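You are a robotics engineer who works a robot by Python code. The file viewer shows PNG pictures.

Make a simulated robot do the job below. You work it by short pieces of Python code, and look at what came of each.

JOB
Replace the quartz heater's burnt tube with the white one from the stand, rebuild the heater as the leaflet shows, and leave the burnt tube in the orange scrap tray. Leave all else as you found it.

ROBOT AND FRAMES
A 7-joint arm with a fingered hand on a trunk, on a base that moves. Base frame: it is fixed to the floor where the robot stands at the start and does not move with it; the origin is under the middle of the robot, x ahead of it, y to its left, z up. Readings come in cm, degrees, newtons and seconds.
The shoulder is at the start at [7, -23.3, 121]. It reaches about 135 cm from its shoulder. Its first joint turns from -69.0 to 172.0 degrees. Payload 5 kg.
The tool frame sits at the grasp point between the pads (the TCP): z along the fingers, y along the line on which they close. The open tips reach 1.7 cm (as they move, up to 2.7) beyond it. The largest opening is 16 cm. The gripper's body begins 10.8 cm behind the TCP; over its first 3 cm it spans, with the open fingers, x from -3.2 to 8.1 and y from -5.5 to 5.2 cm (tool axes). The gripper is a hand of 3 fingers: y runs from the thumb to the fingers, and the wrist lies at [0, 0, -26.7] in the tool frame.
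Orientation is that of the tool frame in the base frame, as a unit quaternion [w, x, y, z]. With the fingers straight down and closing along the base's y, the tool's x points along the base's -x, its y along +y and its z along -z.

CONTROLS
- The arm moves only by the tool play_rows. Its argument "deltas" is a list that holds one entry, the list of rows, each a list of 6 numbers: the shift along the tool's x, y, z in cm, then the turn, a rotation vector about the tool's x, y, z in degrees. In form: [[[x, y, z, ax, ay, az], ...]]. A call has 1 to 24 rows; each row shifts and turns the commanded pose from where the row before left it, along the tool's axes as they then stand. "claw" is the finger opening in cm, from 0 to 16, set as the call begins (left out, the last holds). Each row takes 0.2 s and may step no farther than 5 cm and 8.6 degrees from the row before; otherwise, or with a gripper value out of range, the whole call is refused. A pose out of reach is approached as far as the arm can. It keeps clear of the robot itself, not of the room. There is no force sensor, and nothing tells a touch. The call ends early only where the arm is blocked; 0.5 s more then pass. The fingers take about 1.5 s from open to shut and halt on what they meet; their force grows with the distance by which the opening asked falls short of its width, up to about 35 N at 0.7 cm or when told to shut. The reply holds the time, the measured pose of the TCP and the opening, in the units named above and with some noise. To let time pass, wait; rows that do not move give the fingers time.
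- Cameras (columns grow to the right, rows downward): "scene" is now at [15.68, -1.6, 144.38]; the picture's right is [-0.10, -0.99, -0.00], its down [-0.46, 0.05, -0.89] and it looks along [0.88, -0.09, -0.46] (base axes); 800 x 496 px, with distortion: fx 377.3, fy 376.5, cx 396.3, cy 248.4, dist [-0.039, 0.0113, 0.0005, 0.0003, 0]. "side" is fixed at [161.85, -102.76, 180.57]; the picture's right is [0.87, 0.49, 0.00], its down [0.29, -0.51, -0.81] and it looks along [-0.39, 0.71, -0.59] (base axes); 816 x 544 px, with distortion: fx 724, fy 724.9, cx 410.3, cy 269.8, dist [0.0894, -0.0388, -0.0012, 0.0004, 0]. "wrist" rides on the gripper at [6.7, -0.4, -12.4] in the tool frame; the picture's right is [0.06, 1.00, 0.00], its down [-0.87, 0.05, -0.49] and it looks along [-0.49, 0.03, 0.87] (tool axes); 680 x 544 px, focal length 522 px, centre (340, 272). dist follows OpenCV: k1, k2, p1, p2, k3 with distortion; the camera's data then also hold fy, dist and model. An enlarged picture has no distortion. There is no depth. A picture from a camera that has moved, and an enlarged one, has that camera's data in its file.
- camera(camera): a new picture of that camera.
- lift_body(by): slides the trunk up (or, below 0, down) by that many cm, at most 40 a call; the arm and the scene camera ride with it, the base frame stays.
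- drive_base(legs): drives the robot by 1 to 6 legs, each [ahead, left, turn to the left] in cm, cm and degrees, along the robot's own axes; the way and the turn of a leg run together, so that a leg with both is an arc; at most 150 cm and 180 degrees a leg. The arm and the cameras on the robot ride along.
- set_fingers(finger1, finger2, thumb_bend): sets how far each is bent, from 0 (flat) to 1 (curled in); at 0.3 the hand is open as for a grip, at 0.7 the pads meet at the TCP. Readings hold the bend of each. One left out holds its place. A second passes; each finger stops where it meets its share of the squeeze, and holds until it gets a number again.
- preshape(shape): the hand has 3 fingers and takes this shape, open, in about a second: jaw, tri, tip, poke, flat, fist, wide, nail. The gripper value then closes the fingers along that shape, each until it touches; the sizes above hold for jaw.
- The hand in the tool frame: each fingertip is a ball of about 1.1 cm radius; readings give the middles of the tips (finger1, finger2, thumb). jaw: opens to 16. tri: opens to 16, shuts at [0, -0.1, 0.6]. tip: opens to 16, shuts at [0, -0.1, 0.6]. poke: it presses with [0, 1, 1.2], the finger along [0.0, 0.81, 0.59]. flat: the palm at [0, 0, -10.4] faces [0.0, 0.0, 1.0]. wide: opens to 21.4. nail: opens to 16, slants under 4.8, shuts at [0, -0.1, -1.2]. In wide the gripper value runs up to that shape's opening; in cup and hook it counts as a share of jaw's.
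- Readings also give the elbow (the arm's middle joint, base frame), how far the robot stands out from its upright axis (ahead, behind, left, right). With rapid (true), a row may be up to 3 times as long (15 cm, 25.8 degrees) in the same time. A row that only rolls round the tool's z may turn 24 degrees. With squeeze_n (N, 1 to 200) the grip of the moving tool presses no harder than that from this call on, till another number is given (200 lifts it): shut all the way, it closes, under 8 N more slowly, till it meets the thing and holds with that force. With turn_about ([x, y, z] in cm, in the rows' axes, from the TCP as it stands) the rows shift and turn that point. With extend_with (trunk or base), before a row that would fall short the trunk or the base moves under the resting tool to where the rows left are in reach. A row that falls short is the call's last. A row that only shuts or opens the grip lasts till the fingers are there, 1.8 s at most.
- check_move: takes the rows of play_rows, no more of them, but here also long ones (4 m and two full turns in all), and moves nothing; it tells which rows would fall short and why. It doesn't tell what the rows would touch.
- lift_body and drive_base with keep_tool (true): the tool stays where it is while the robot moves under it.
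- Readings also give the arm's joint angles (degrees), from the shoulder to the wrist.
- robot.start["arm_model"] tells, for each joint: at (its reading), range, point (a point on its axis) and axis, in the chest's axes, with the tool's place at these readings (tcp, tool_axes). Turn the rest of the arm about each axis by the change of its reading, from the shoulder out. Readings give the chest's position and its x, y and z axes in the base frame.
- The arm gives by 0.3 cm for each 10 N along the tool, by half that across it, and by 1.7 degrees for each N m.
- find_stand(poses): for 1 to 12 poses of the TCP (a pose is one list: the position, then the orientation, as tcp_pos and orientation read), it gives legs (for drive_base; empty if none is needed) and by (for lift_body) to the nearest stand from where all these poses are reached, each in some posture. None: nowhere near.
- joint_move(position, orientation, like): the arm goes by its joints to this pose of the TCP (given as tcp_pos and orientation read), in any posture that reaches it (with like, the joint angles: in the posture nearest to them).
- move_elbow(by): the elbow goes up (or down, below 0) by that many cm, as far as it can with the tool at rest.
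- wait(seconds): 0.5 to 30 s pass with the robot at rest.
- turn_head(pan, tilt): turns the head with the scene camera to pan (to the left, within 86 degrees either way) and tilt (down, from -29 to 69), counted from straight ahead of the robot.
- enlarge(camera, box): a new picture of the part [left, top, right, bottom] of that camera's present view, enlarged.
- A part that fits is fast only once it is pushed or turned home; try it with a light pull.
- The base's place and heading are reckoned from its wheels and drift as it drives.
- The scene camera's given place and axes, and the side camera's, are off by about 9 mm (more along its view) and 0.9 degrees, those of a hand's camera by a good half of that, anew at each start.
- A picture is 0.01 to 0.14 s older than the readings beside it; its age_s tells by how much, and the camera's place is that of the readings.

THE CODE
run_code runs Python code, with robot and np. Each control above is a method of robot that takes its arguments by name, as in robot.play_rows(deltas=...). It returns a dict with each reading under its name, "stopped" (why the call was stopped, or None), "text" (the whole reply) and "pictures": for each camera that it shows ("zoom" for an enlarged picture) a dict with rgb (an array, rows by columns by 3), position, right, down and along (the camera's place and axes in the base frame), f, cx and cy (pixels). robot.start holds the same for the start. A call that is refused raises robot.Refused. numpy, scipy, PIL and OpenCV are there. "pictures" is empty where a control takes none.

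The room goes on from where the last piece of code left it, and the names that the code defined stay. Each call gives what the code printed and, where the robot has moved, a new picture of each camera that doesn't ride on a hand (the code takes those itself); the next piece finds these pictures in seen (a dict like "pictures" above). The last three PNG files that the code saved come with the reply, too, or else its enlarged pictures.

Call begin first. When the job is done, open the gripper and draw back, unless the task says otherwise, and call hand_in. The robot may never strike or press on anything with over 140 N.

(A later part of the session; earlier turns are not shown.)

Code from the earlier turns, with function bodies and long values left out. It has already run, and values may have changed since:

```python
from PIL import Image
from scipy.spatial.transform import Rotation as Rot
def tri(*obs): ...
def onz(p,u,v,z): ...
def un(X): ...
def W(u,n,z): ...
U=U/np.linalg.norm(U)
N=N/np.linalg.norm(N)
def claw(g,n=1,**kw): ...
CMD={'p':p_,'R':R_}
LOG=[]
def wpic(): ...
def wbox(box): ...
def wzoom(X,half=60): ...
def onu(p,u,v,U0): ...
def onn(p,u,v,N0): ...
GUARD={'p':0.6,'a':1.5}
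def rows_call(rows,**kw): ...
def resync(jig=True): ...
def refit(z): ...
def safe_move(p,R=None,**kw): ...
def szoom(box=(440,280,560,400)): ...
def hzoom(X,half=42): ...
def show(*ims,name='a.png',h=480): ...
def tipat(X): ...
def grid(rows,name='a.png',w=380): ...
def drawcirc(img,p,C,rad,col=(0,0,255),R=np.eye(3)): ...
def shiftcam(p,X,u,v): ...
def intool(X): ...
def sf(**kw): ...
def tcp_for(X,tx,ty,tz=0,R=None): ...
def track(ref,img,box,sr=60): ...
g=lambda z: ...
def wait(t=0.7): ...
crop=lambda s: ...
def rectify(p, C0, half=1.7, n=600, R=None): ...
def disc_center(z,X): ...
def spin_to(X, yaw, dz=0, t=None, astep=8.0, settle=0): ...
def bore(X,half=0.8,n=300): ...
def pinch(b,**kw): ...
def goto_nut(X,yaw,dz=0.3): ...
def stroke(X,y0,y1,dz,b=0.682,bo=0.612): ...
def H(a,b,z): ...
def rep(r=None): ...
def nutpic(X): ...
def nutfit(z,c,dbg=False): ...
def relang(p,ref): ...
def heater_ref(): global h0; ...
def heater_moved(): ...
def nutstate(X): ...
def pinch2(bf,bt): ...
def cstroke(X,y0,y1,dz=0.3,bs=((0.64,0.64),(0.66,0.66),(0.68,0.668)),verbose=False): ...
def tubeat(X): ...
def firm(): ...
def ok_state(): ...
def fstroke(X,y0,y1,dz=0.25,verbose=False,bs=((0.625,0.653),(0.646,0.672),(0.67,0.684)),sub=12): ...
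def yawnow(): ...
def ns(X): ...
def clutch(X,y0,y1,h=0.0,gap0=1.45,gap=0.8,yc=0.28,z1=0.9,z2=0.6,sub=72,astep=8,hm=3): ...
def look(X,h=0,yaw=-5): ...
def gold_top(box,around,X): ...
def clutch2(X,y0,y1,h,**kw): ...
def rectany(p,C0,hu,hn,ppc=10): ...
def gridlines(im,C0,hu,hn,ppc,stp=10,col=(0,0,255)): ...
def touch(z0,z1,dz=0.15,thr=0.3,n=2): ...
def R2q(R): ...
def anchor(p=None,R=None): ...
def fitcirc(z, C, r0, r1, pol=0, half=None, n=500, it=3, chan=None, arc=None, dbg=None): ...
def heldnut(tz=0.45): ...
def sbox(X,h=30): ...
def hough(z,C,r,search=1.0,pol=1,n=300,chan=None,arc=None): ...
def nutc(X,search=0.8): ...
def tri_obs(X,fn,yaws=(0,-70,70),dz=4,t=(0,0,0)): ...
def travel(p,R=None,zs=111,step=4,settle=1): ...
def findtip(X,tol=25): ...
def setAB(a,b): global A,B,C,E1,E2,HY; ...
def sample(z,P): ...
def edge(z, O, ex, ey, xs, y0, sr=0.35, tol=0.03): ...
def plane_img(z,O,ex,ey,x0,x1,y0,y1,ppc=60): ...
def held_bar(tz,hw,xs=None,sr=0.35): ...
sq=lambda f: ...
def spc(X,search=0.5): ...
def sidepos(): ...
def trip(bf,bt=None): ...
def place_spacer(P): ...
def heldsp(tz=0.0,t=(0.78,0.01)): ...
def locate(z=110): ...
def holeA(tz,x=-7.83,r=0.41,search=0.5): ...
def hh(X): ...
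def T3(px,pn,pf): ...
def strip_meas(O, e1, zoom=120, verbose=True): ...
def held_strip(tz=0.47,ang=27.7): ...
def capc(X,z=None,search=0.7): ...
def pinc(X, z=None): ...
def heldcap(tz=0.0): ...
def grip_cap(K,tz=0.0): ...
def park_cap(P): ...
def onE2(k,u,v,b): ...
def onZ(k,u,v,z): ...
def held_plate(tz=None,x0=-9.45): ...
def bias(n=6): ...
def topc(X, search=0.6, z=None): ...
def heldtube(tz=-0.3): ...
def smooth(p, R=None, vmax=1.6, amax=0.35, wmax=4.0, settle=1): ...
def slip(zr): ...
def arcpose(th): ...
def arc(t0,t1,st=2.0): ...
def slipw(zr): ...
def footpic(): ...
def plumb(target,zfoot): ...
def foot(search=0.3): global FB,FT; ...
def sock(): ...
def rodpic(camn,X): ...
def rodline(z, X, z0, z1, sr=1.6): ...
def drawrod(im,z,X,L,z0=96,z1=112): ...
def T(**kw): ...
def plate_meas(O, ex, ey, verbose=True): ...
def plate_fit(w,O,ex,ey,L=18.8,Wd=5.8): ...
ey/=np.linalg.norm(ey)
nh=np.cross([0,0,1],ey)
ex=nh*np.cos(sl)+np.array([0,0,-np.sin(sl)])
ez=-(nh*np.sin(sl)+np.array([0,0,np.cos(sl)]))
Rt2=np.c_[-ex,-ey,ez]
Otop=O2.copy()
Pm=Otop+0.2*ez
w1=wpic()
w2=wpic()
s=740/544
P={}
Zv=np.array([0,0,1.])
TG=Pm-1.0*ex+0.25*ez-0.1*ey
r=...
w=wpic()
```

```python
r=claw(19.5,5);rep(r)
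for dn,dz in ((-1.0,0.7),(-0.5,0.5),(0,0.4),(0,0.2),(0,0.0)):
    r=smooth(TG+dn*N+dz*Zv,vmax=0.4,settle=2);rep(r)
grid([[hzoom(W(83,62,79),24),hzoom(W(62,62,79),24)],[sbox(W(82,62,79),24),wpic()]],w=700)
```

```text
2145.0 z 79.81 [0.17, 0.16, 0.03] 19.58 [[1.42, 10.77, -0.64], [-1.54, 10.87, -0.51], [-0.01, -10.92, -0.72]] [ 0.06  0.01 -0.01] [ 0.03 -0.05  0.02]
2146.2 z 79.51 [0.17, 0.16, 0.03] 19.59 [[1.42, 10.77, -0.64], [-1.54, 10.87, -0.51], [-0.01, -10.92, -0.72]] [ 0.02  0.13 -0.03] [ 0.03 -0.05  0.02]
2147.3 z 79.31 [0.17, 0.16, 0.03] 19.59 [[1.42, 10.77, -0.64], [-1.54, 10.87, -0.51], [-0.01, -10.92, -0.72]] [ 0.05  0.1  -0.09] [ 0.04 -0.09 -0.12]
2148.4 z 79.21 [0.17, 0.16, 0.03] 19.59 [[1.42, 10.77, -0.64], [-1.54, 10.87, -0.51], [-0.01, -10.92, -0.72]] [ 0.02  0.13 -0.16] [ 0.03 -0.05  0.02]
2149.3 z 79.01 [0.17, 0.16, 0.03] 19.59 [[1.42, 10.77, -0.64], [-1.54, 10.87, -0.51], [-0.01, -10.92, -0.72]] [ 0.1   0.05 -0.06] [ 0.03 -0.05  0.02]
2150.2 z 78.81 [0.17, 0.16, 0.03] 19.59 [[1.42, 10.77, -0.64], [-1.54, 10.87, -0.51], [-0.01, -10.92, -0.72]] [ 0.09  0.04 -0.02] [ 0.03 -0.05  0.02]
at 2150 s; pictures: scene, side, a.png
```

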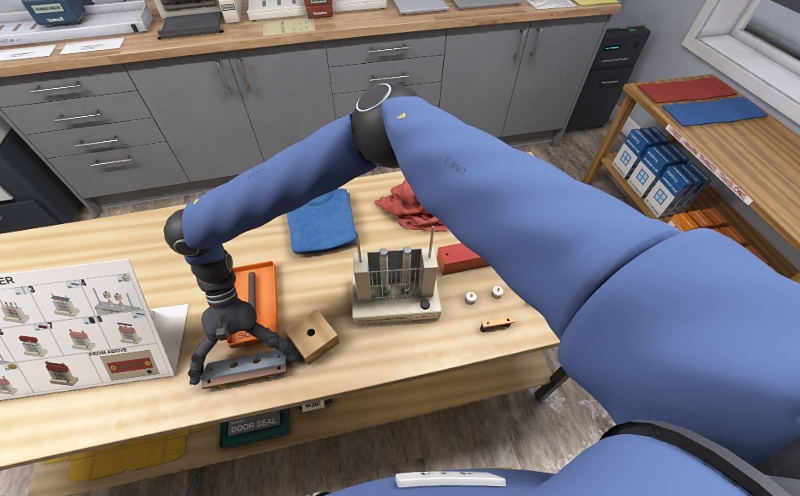

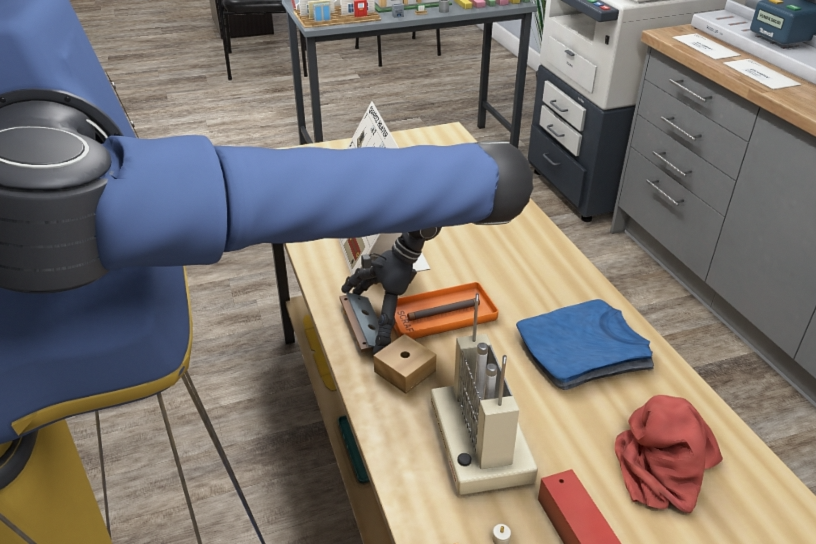

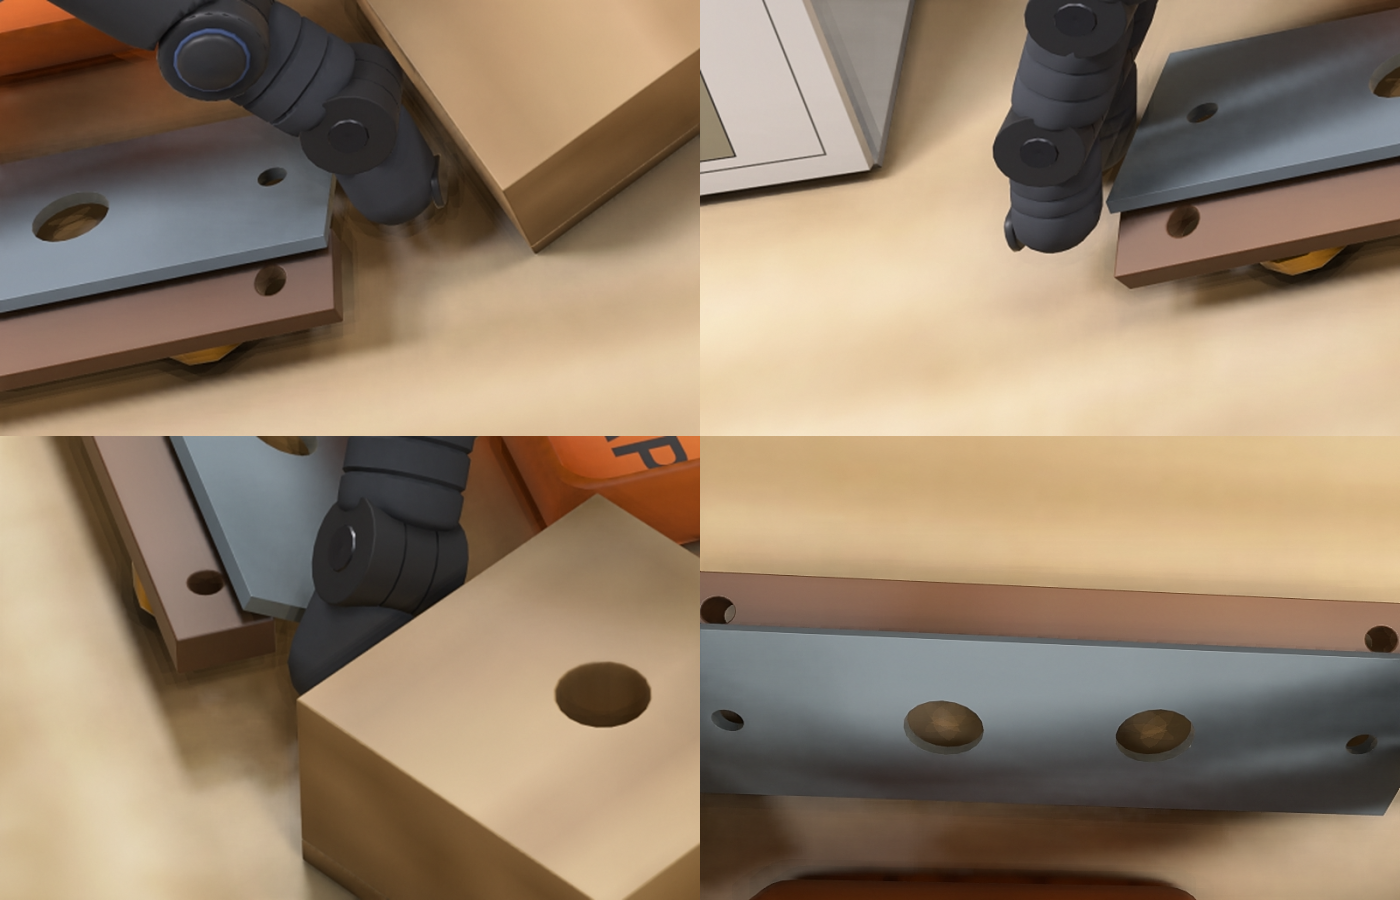

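```python
def ring(w,O,ex,ey,c,r,search=0.5,arc=(0,360)):
    th=np.radians(np.linspace(arc[0],arc[1],90));best=None
    for st,sr in ((0.04,search),(0.008,0.05)):
        gx,gy=np.meshgrid(np.arange(-sr,sr+1e-6,st),np.arange(-sr,sr+1e-6,st));cx=c[0]+gx.ravel();cy=c[1]+gy.ravel()
        def S(rr):
            P=O+(cx[:,None]+rr*np.cos(th))[...,None]*ex+(cy[:,None]+rr*np.sin(th))[...,None]*ey
            return sample(w,P)[0]
        sc=np.sqrt(np.linalg.norm(S(r+0.035)-S(r-0.035),axis=2)).mean(1);i=sc.argmax();c=(cx[i],cy[i])
    return np.array(c),sc[i]
w=wpic();O=Otop.copy()
xs=np.arange(-7,7.01,0.2)
print(edge(w,O,ey,ex,xs,2.9,0.5),edge(w,O,ey,ex,xs,-2.8,0.3))
for y,rr in ((-7.8,0.39),(-2.62,0.98),(2.62,0.98),(7.8,0.39)): print(y,ring(w,O,ex,ey,(0,y),rr))
show(plane_img(w,O,ey,ex,-11,11,-5,5,70),h=700)
```

```text
(3.115, -0.45, 0.97) (-2.806, -0.42, 0.99)
-7.8 (array([ 0.2 , -8.09]), np.float32(7.5353446))
-2.62 (array([ 0.15, -2.83]), np.float32(7.866152))
2.62 (array([0.11, 2.4 ]), np.float32(9.755627))
7.8 (array([0.07, 7.63]), np.float32(9.784468))
at 2150 s; pictures: a.png
```

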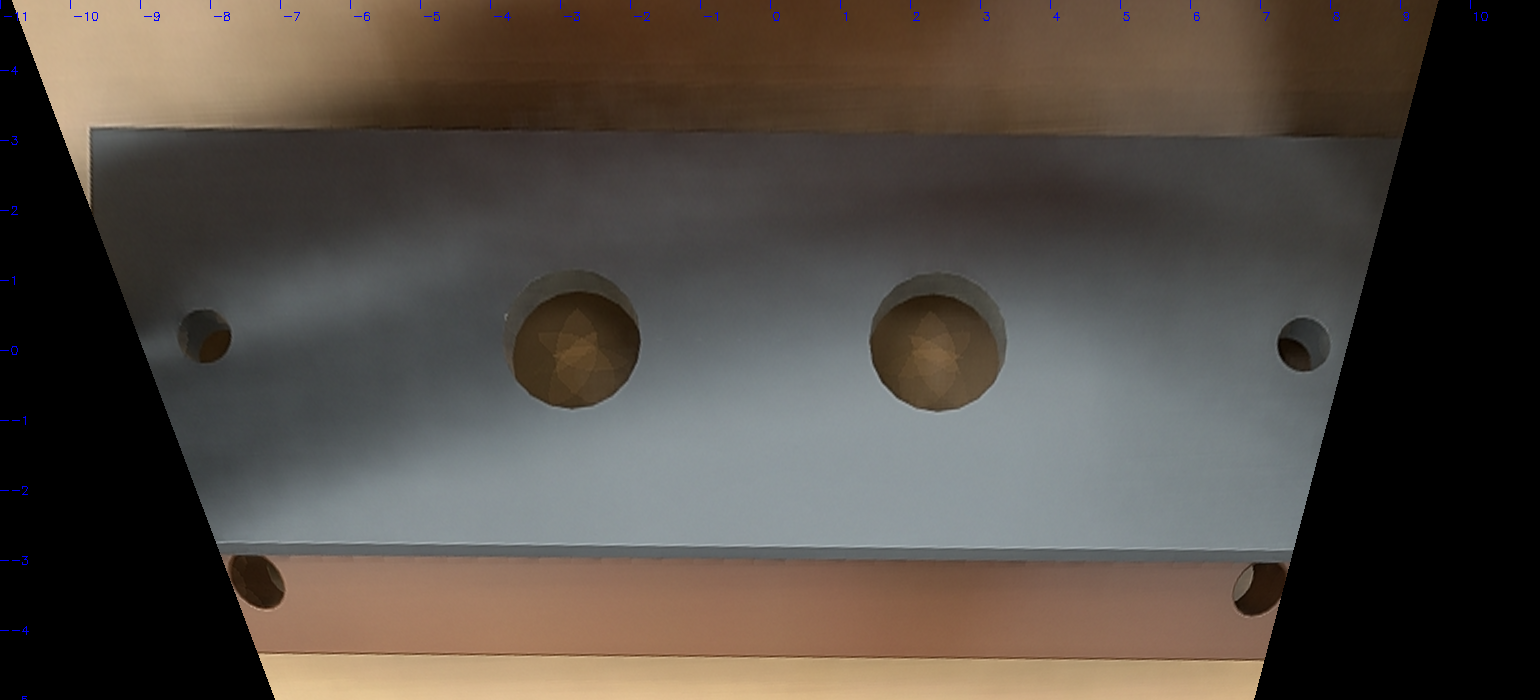

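```python
TG=TG+0.22*ex-0.15*ey
r=smooth(TG,vmax=0.3,settle=2);rep(r)
def pl_holes(w,O,ex,ey):
    o=[ring(w,O,ex,ey,(0.1,y-0.2),rr,0.6)[0] for y,rr in ((-7.8,0.39),(-2.62,0.98),(2.62,0.98),(7.8,0.39))]
    print(np.round(o,2).tolist());return np.array(o)
for gq in (19.1,18.75,18.4):
    r=claw(gq,5);rep(r);w=wpic();pl_holes(w,Otop,ex,ey)
grid([[hzoom(W(83,62,79),24),hzoom(W(62,62,79),24)],[sbox(W(82,62,79),24),wpic()]],w=700)
```

```text
2151.1 z 78.70 [0.17, 0.16, 0.03] 19.59 [[1.42, 10.77, -0.64], [-1.54, 10.87, -0.51], [-0.01, -10.92, -0.72]] [-0.05  0.06  0.08] [ 0.04 -0.09 -0.12]
2153.0 z 78.70 [0.21, 0.21, 0.08] 19.23 [[1.54, 10.31, -0.28], [-1.49, 10.33, -0.19], [0.03, -10.43, -0.37]] [0.04 0.06 0.04] [-0.03  0.1  -0.02]
[[0.18, -7.99], [0.14, -2.79], [0.1, 2.41], [0.06, 7.61]]
2154.5 z 78.70 [0.22, 0.21, 0.09] 19.1 [[1.5, 10.18, -0.13], [-1.56, 10.17, -0.08], [-0.01, -10.38, -0.36]] [0.02 0.09 0.09] [-0.03  0.1  -0.02]
[[0.11, -7.94], [0.07, -2.77], [0.03, 2.4], [-0.02, 7.56]]
2156.0 z 78.70 [0.22, 0.22, 0.09] 18.98 [[1.5, 10.18, -0.13], [-1.56, 10.17, -0.08], [-0.01, -10.38, -0.36]] [-0.03  0.06  0.03] [ 0.09  0.01 -0.15]
[[0.09, -7.93], [0.04, -2.76], [-0.01, 2.39], [-0.06, 7.52]]
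at 2156 s; pictures: scene, side, a.png
```

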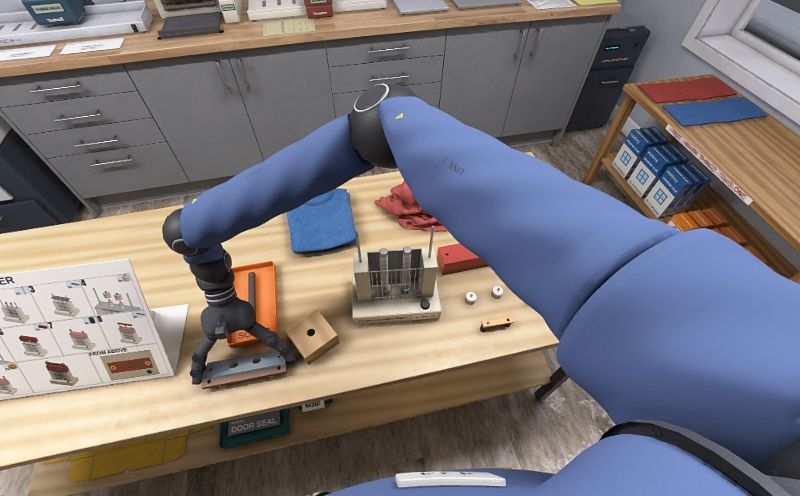

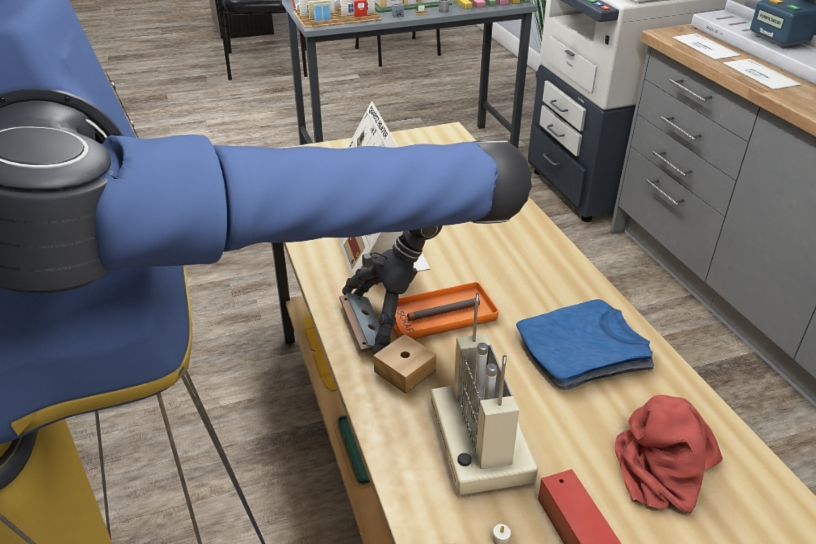

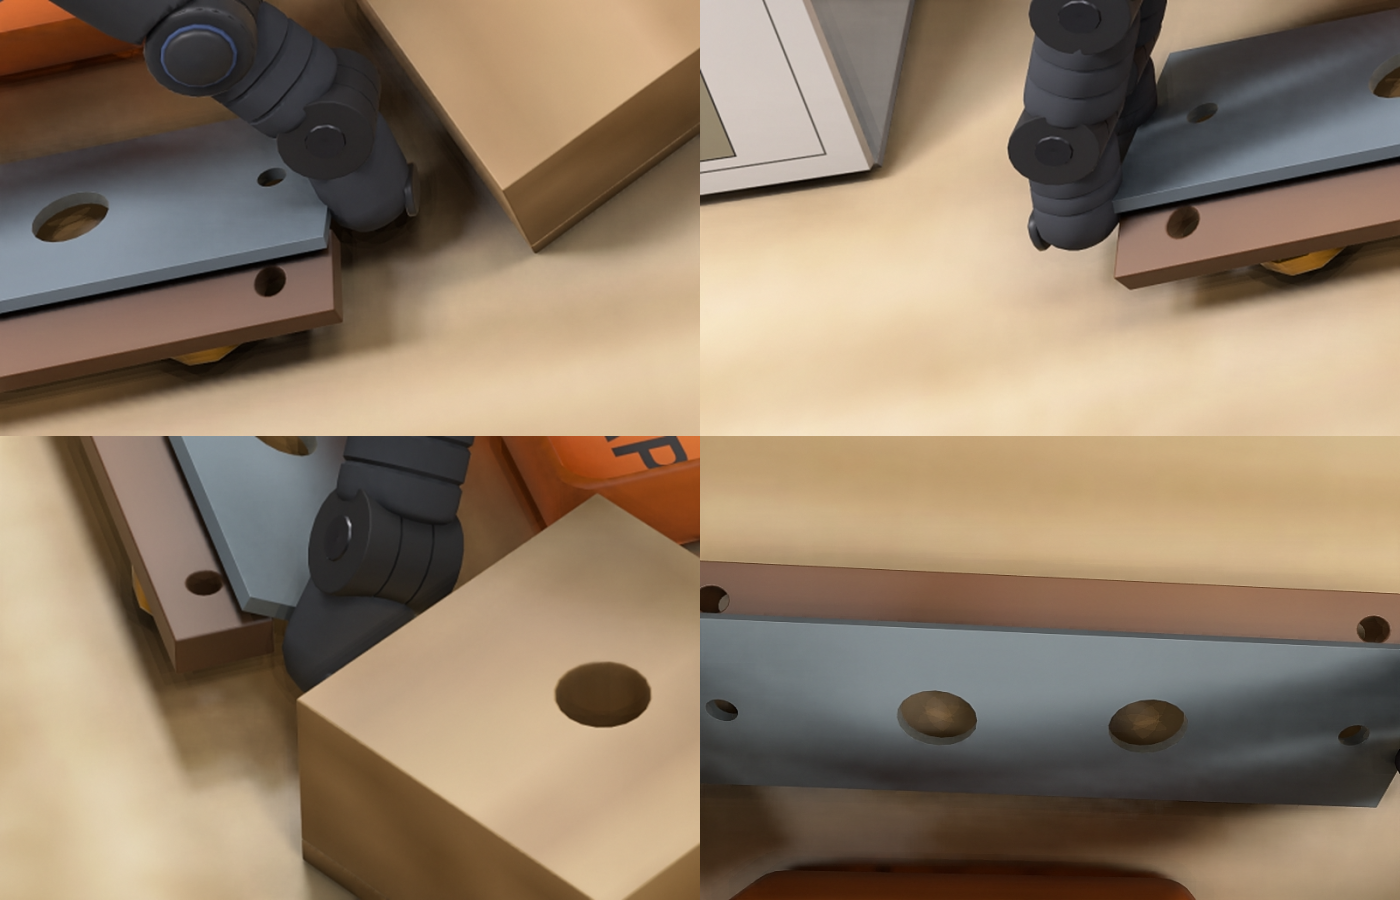

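```python
Ot=intool(Otop)
def heldpl():
    R=CMD['R'];O=CMD['p']+R@Ot;w=wpic();o=pl_holes(w,O,-R[:,0],-R[:,1])
    xs=np.arange(-7,7.01,0.2);print('  span %.2f'%(o[3,1]-o[0,1]),edge(w,O,-R[:,1],-R[:,0],xs,2.9,0.5),edge(w,O,-R[:,1],-R[:,0],xs,-2.8,0.3));return w
for d in (0.3,0.6,1.0):
    r=smooth(TG+d*Zv,vmax=0.2,settle=2);rep(r);w=heldpl()
grid([[hzoom(W(83,62,79),24),hzoom(W(62,62,79),24)],[sbox(W(82,62,79),24),wpic()]],w=700)
```

```text
2157.5 z 79.00 [0.21, 0.22, 0.11] 18.8 [[1.52, 10.19, -0.09], [-1.56, 10.17, -0.08], [-0.01, -10.38, -0.36]] [-0.    0.01 -0.04] [ 0.13  0.11 -0.18]
[[0.03, -7.82], [-0.01, -2.72], [-0.06, 2.39], [-0.11, 7.49]]
  span 15.30 (2.844, -0.5, 0.94) (-2.91, -0.46, 1.0)
2159.0 z 79.30 [0.21, 0.21, 0.13] 18.59 [[1.46, 10.27, -0.21], [-1.56, 10.17, -0.08], [-0.01, -10.38, -0.36]] [ 0.03  0.07 -0.07] [ 0.09  0.01 -0.15]
[[-0.01, -7.79], [-0.05, -2.72], [-0.1, 2.38], [-0.18, 7.41]]
  span 15.20 (2.751, -0.67, 0.94) (-2.935, -0.55, 0.99)
2160.7 z 79.70 [0.21, 0.21, 0.12] 18.68 [[1.51, 10.22, -0.12], [-1.56, 10.17, -0.08], [-0.01, -10.38, -0.36]] [0.04 0.07 0.01] [ 0.09  0.01 -0.15]
[[-0.02, -7.78], [-0.05, -2.73], [-0.09, 2.36], [-0.17, 7.41]]
  span 15.18 (2.721, -0.58, 0.92) (-2.924, -0.53, 0.96)
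at 2161 s; pictures: scene, side, a.png
```

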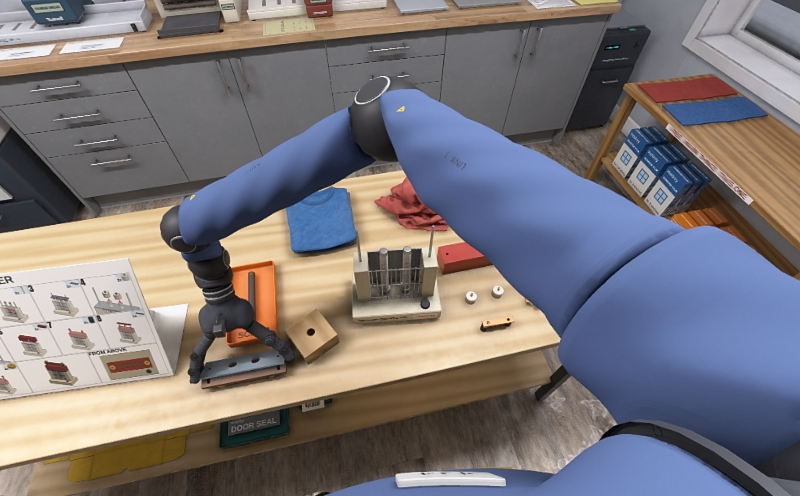

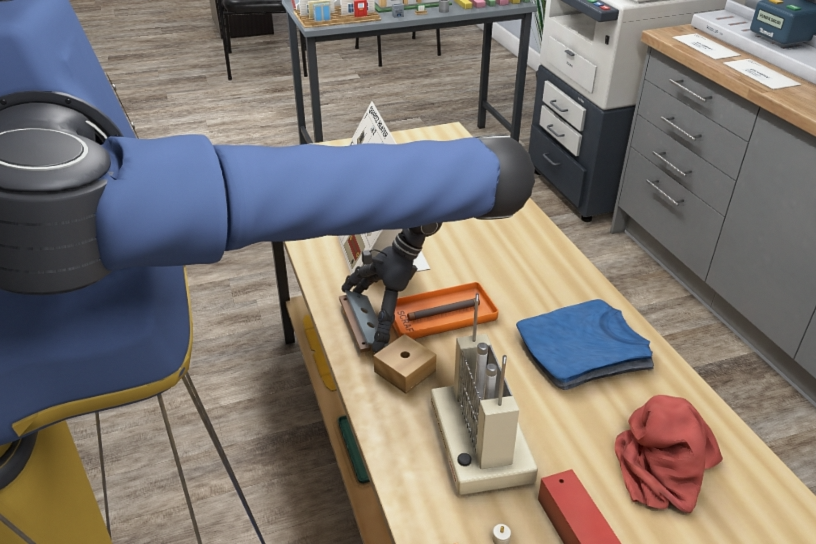

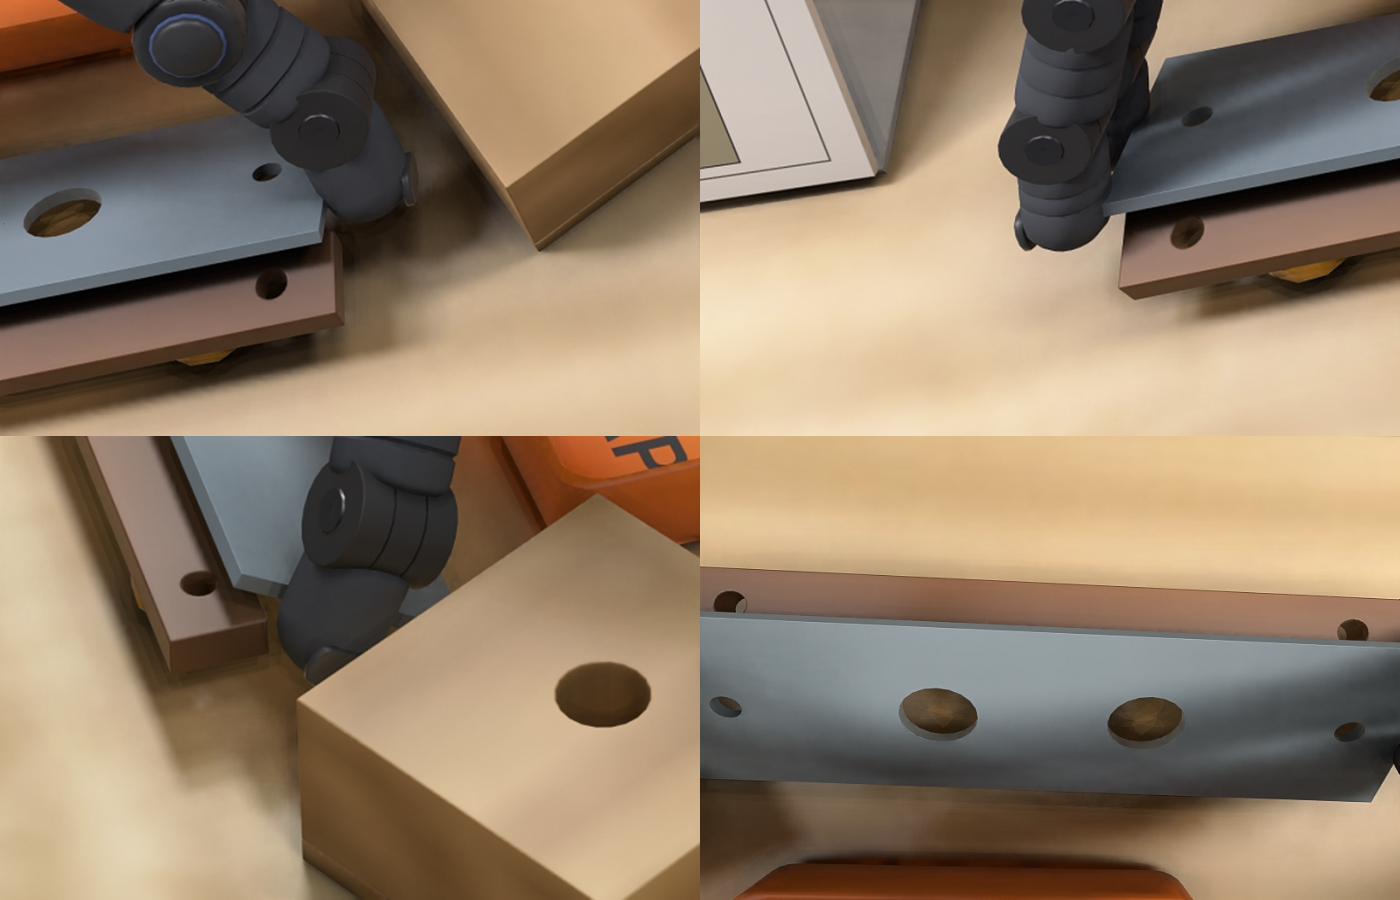

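```python
r=smooth(TG+3.0*Zv-0.5*N,vmax=0.4,settle=1);rep(r);w=heldpl()
Ot2=Ot+np.array([-0.15,0,0.38])
Oc=CMD['p']+CMD['R']@Ot2
Rl=np.c_[-nh,-ey,-Zv];print(np.linalg.det(Rl))
Oc2=Oc-1.5*N+0.5*Zv
r=smooth(Oc2-Rl@Ot2,Rl,vmax=0.5,wmax=2.5,settle=2);rep(r);w=heldpl()
grid([[hzoom(W(83,62,81),24),hzoom(W(62,62,81),24)],[sbox(W(80,62,80),34),wpic()]],w=700)
```

```text
2163.2 z 81.70 [0.21, 0.21, 0.14] 18.36 [[1.6, 10.29, -0.29], [-1.49, 10.32, -0.04], [-0.01, -10.38, -0.36]] [ 0.    0.15 -0.09] [ 0.09  0.01 -0.15]
[[-0.08, -7.68], [-0.06, -2.69], [-0.1, 2.38], [-0.18, 7.4]]
  span 15.08 (2.535, -0.33, 0.99) (-2.9, -0.44, 0.89)
1.0
2167.8 z 81.71 [0.21, 0.21, 0.17] 18.12 [[1.48, 10.22, -0.13], [-1.49, 10.32, -0.04], [0.01, -10.41, -0.25]] [ 0.07  0.15 -0.19] [-0.15 -0.06 -0.19]
[[0.47, -8.48], [0.05, -2.35], [0.03, 1.77], [0.17, 8.19]]
  span 16.67 (2.59, 0.53, 0.51) (-2.673, -0.4, 0.65)
at 2168 s; pictures: scene, side, a.png
```

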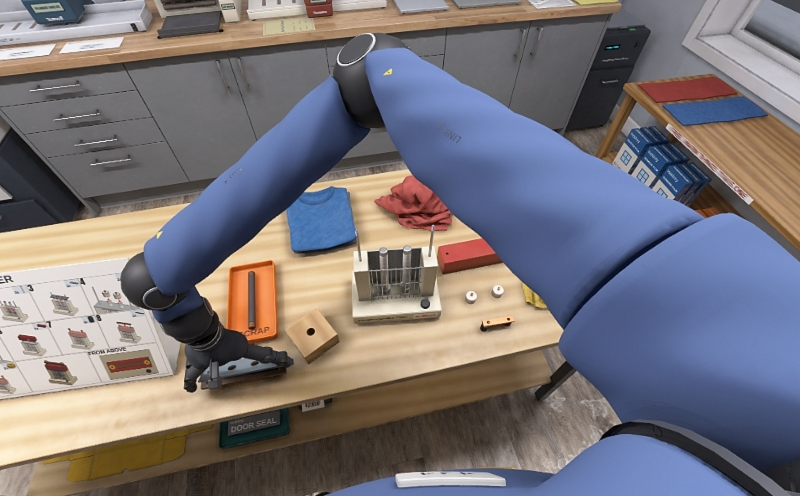

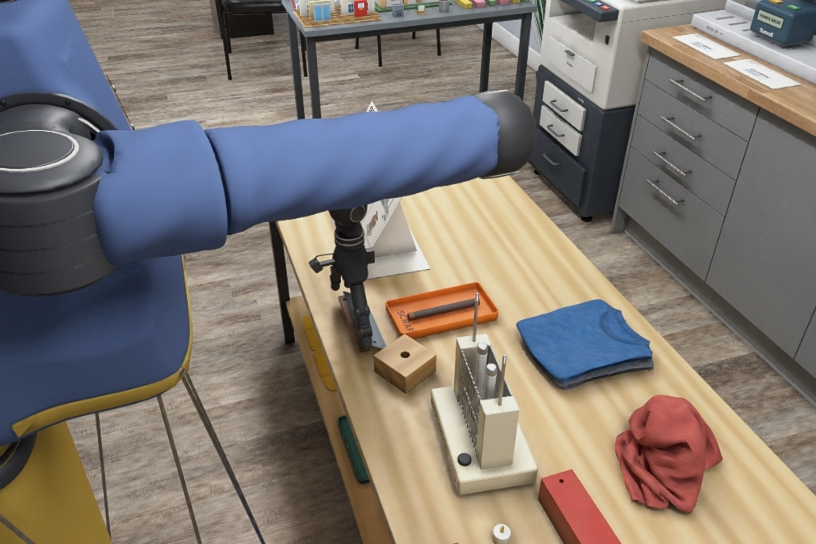

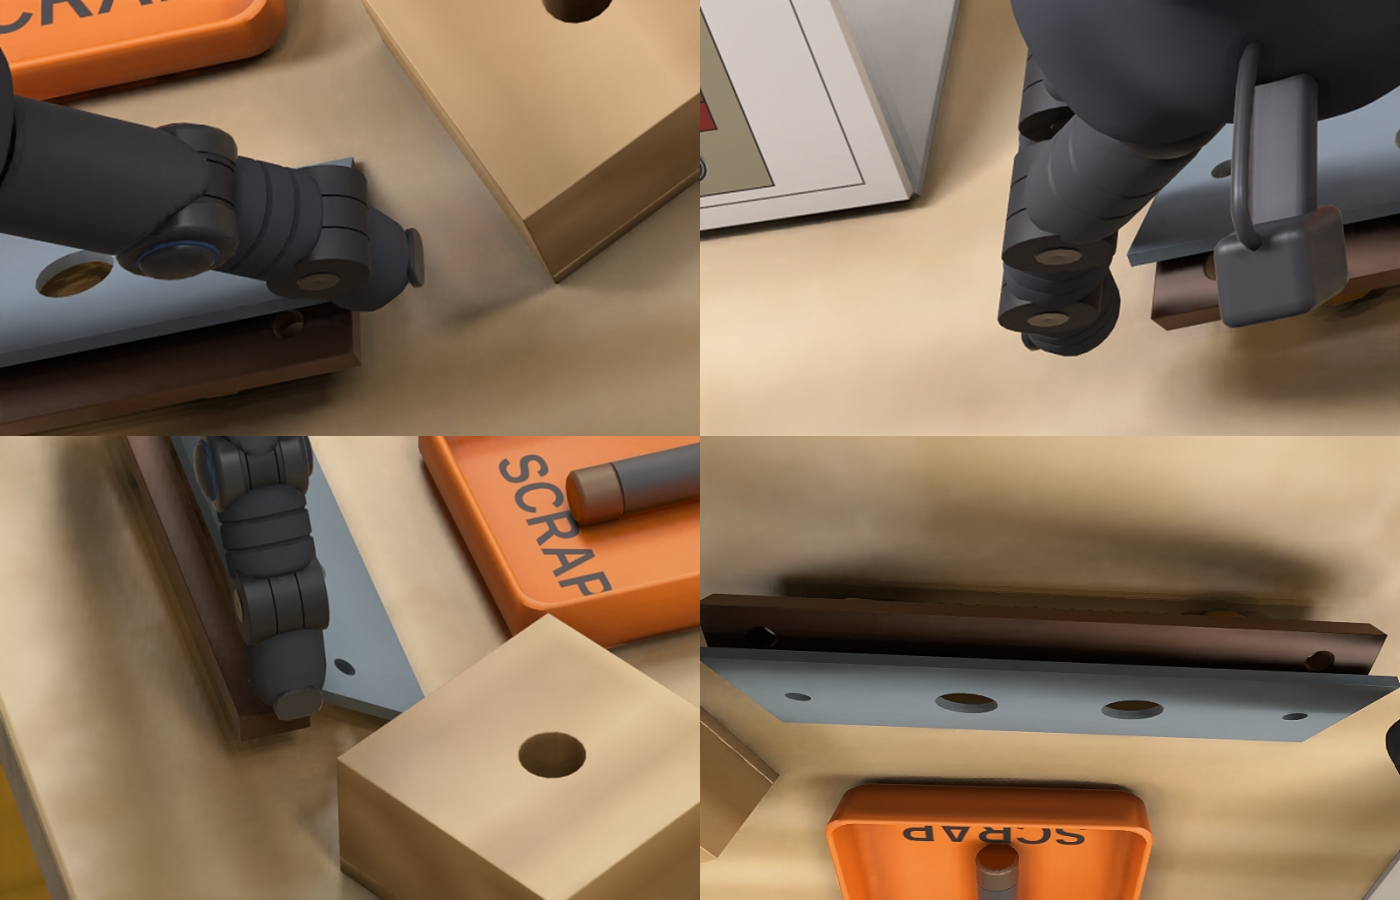

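```python
r=smooth(CMD['p']+6*Zv,vmax=1.2);rep(r)
print(r['text'])
for gq in (20.0,19.5,19.1,18.75,18.4,18.0,17.5,17.0,16.0,15.0):
    r=claw(gq,5);print(gq,r['bend'],r['finger_gap'],r['fingertips']);r=wait(1.0);print('    ',r['bend'],r['finger_gap'],r['fingertips'])
show(wpic(),sbox(W(74,62,79),50))
```

```text
2170.2 z 87.71 [0.21, 0.21, 0.17] 18.12 [[1.48, 10.22, -0.13], [-1.49, 10.32, -0.04], [0.01, -10.41, -0.25]] [ 0.01 -0.06 -0.01] [-0.15 -0.06 -0.19]
time: 2170.2
tcp_pos: [93.66, -4.13, 87.7]
orientation: [-0.001, -0.4, 0.916, -0.001]
finger_gap: 18.12
shape: wide
bend: [0.21, 0.21, 0.17]
fingertips: [[1.48, 10.22, -0.13], [-1.49, 10.32, -0.04], [0.01, -10.41, -0.25]]
joint angles: [88.9, -10.9, -115.4, 102.0, -65.5, -6.3, 111.4]
elbow: [129.01, -19.35, 141.76]
joints allow a turn about the tool's z of: [60.0, -290.0]
trunk travel left (down, up): [-83.0, 11.0]
robot x, y, heading: [79.9, -57.66, 46.7]
stands out: [70.3, 28.0, 38.3, 31.5]
chest position: [80.61, -57.3, 144.5]
chest axes: [[0.6843, 0.7292, -0.0044], [-0.7292, 0.6843, 0.0004], [0.0033, 0.003, 1.0]]
head pan, tilt: [-12.0, 52.0]
20.0 [0.15, 0.15, 0.0] 20.16 [[1.52, 11.07, -0.72], [-1.47, 11.05, -0.73], [-0.06, -11.21, -0.91]]
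     [0.15, 0.15, 0.0] 20.16 [[1.52, 11.07, -0.72], [-1.47, 11.05, -0.73], [-0.06, -11.21, -0.91]]
19.5 [0.17, 0.17, 0.03] 19.43 [[1.45, 10.78, -0.47], [-1.5, 10.83, -0.4], [0.0, -11.04, -0.75]]
     [0.17, 0.17, 0.03] 19.43 [[1.45, 10.78, -0.47], [-1.5, 10.83, -0.4], [0.0, -11.04, -0.75]]
19.1 [0.19, 0.19, 0.08] 19.03 [[1.41, 10.51, -0.32], [-1.46, 10.45, -0.23], [0.06, -10.75, -0.5]]
     [0.19, 0.19, 0.08] 19.04 [[1.53, 10.68, -0.32], [-1.46, 10.45, -0.23], [0.06, -10.75, -0.5]]
18.75 [0.2, 0.2, 0.1] 18.74 [[1.46, 10.42, -0.23], [-1.57, 10.38, -0.26], [-0.03, -10.58, -0.45]]
     [0.2, 0.2, 0.1] 18.7 [[1.46, 10.42, -0.23], [-1.57, 10.38, -0.26], [-0.03, -10.58, -0.45]]
18.4 [0.21, 0.22, 0.12] 18.65 [[1.47, 10.27, -0.1], [-1.45, 10.17, -0.16], [0.05, -10.4, -0.22]]
     [0.21, 0.22, 0.12] 18.65 [[1.47, 10.27, -0.1], [-1.45, 10.17, -0.16], [0.05, -10.4, -0.22]]
18.0 [0.22, 0.23, 0.2] 17.91 [[1.46, 10.06, 0.04], [-1.47, 10.0, -0.01], [0.01, -10.19, -0.12]]
     [0.22, 0.23, 0.2] 17.91 [[1.46, 10.06, 0.04], [-1.47, 10.0, -0.01], [0.01, -10.19, -0.12]]
17.5 [0.24, 0.24, 0.23] 17.11 [[1.46, 9.79, 0.23], [-1.44, 9.8, 0.17], [0.04, -9.98, 0.04]]
     [0.24, 0.24, 0.23] 17.11 [[1.46, 9.79, 0.23], [-1.44, 9.8, 0.17], [0.04, -9.98, 0.04]]
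17.0 [0.26, 0.26, 0.23] 17.17 [[1.51, 9.56, 0.31], [-1.54, 9.6, 0.2], [-0.06, -9.71, 0.16]]
     [0.26, 0.26, 0.23] 17.17 [[1.51, 9.56, 0.31], [-1.54, 9.6, 0.2], [-0.06, -9.71, 0.16]]
16.0 [0.3, 0.3, 0.3] 15.98 [[1.44, 9.0, 0.54], [-1.43, 9.09, 0.6], [-0.02, -9.2, 0.48]]
     [0.3, 0.3, 0.3] 15.98 [[1.44, 9.0, 0.54], [-1.43, 9.09, 0.6], [-0.02, -9.2, 0.48]]
15.0 [0.33, 0.33, 0.33] 14.94 [[1.56, 8.52, 0.74], [-1.45, 8.5, 0.58], [0.08, -8.76, 0.46]]
     [0.33, 0.33, 0.33] 14.95 [[1.56, 8.52, 0.74], [-1.45, 8.5, 0.58], [0.08, -8.76, 0.46]]
at 2196 s; pictures: scene, side, a.png
```

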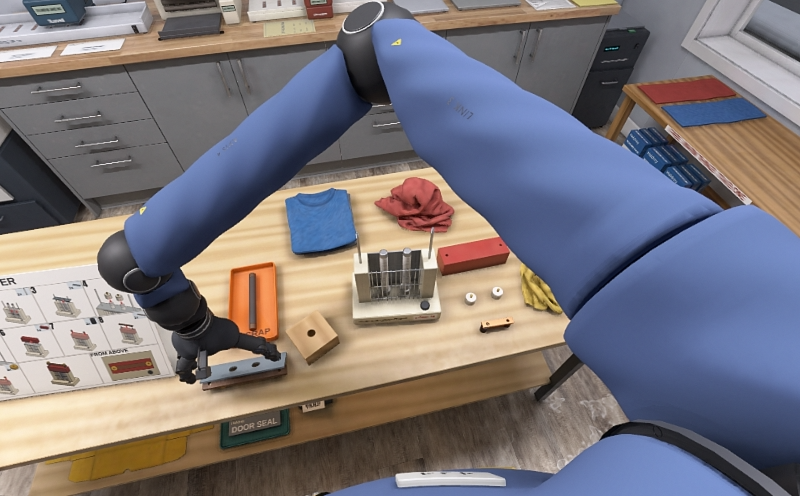

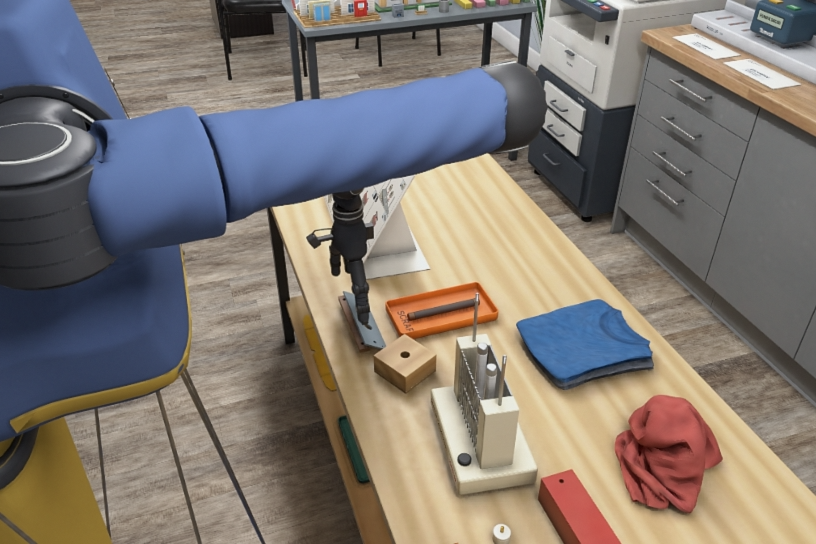

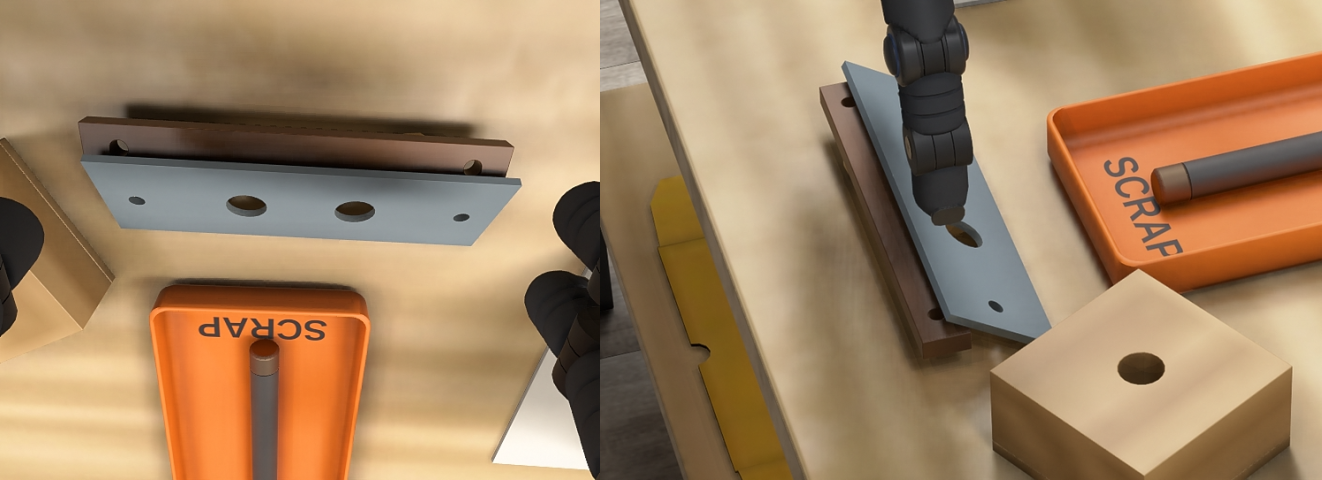

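```python
claw(19.9,6)
w0=wpic()
r=smooth(Otop-9*ez-0.9*ex,Rt2,vmax=1.2,wmax=3);anchor()
w=wpic()
C0=W(72.3,61.5,79.27)
im=gridlines(rectany(w,C0,12,6,60),C0,12,6,60,stp=1)
im0=gridlines(rectany(w0,C0,12,6,60),C0,12,6,60,stp=1)
Image.fromarray(np.vstack([im,im0[300:]])).save('a.png')
O2,R2=plate_fit(w,Otop-0.3*ex-0.2*ez,ex,ey)
```

```text
anchor [ 0.08  0.1  -0.08] [ 0.08 -0.2   0.06] [84.8, -9.3, -115.2, 75.0, -68.2, 31.7, 84.4]
(2.501, 0.27, 0.57) (-3.224, -0.53, 0.96) (9.085, -5.43, 0.31) (-9.756, 1.5, 1.0)
res [-5.09 -3.06 -1.05  0.15  3.42  3.92  1.82 -1.46] O [72.16 62.5  79.32] ex [ 0.    0.81 -0.59] ey [ 1.   -0.01 -0.01] slope 36.331495733746294
at 2204 s; pictures: scene, side, a.png
```

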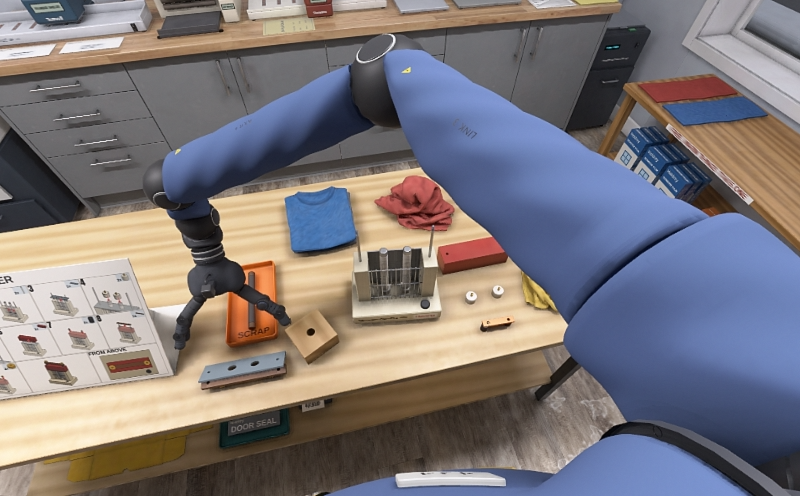

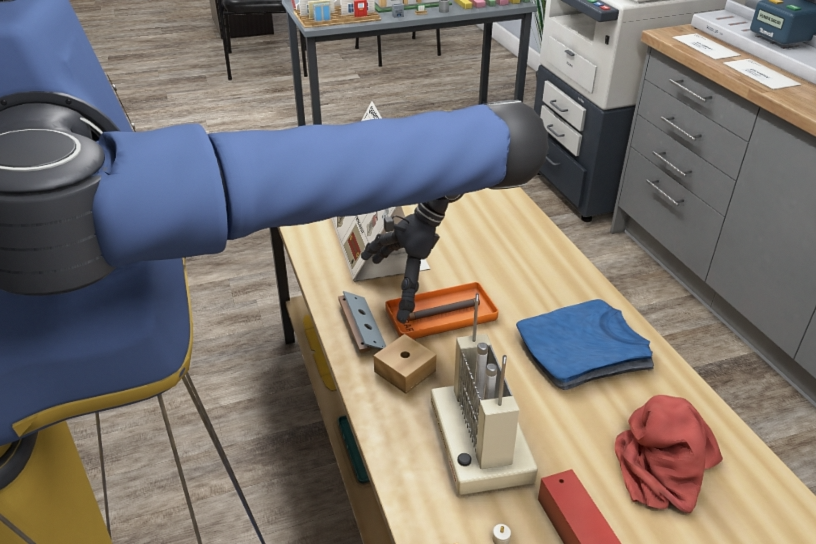

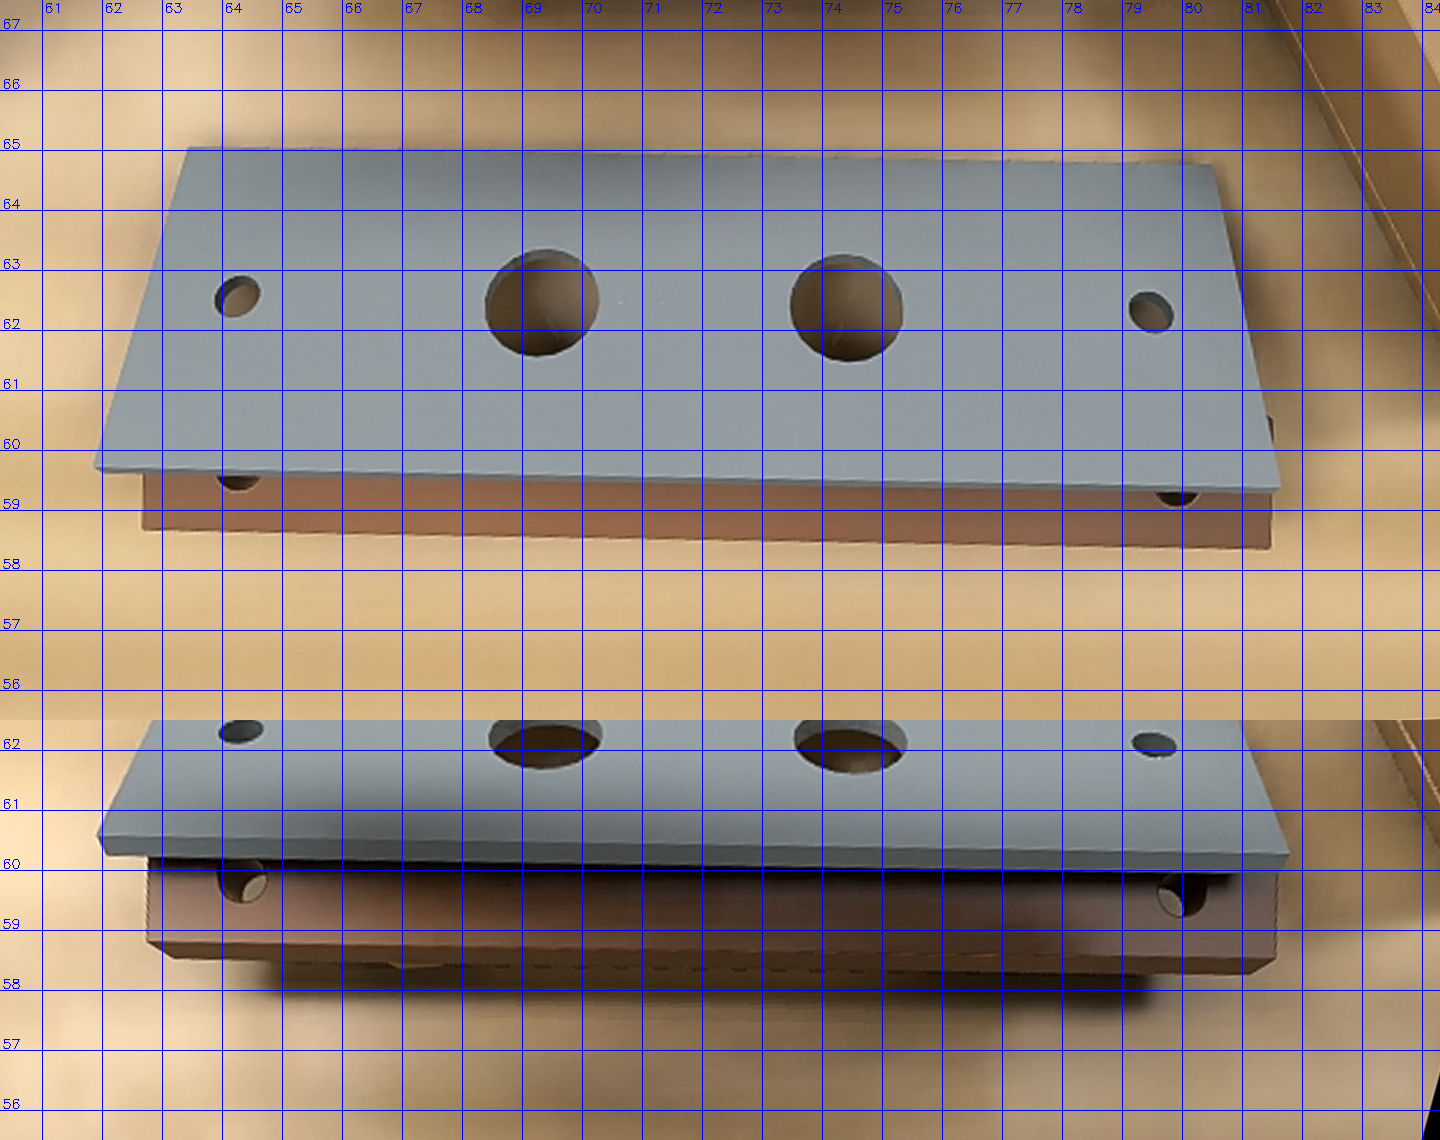

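```python
sl=np.radians(35);ey=Rot.from_euler('z',-1.0,degrees=True).apply(U);nh=np.cross([0,0,1],ey)
ex=nh*np.cos(sl)+np.array([0,0,-np.sin(sl)])
O2=W(71.87,62.4,78.85)
for k in range(3):
    w=wpic();O2,R2=plate_fit(w,O2,ex,ey);ex,ey=R2[:,0],R2[:,1]
show(plane_img(w,O2,ey,ex,-11,11,-5,5,70),h=600)
```

```text
(2.892, -0.01, 0.99) (-2.969, 0.04, 0.93) (9.337, 0.78, 1.0) (-9.37, -0.98, 1.0)
res [-0.03 -0.04  0.15 -0.09 -0.01  0.01 -0.09  0.1 ] O [71.86 62.34 78.78] ex [ 0.01  0.84 -0.55] ey [ 1.   -0.02 -0.  ] slope 33.04274055262075
(2.902, -0.0, 1.0) (-2.903, -0.01, 0.94) (9.399, 0.03, 0.98) (-9.397, 0.06, 1.0)
res [-0.04 -0.04  0.09 -0.06  0.01  0.02 -0.05  0.06] O [71.85 62.33 78.77] ex [ 0.01  0.84 -0.54] ey [ 1.   -0.02 -0.  ] slope 33.01140251722924
(2.902, -0.0, 1.0) (-2.901, 0.01, 0.94) (9.4, -0.01, 0.98) (-9.4, 0.09, 1.0)
res [-0.01 -0.03  0.12 -0.07 -0.02 -0.   -0.07  0.08] O [71.85 62.34 78.78] ex [ 0.01  0.84 -0.55] ey [ 1.   -0.02 -0.  ] slope 33.05662468596972
at 2204 s; pictures: a.png
```

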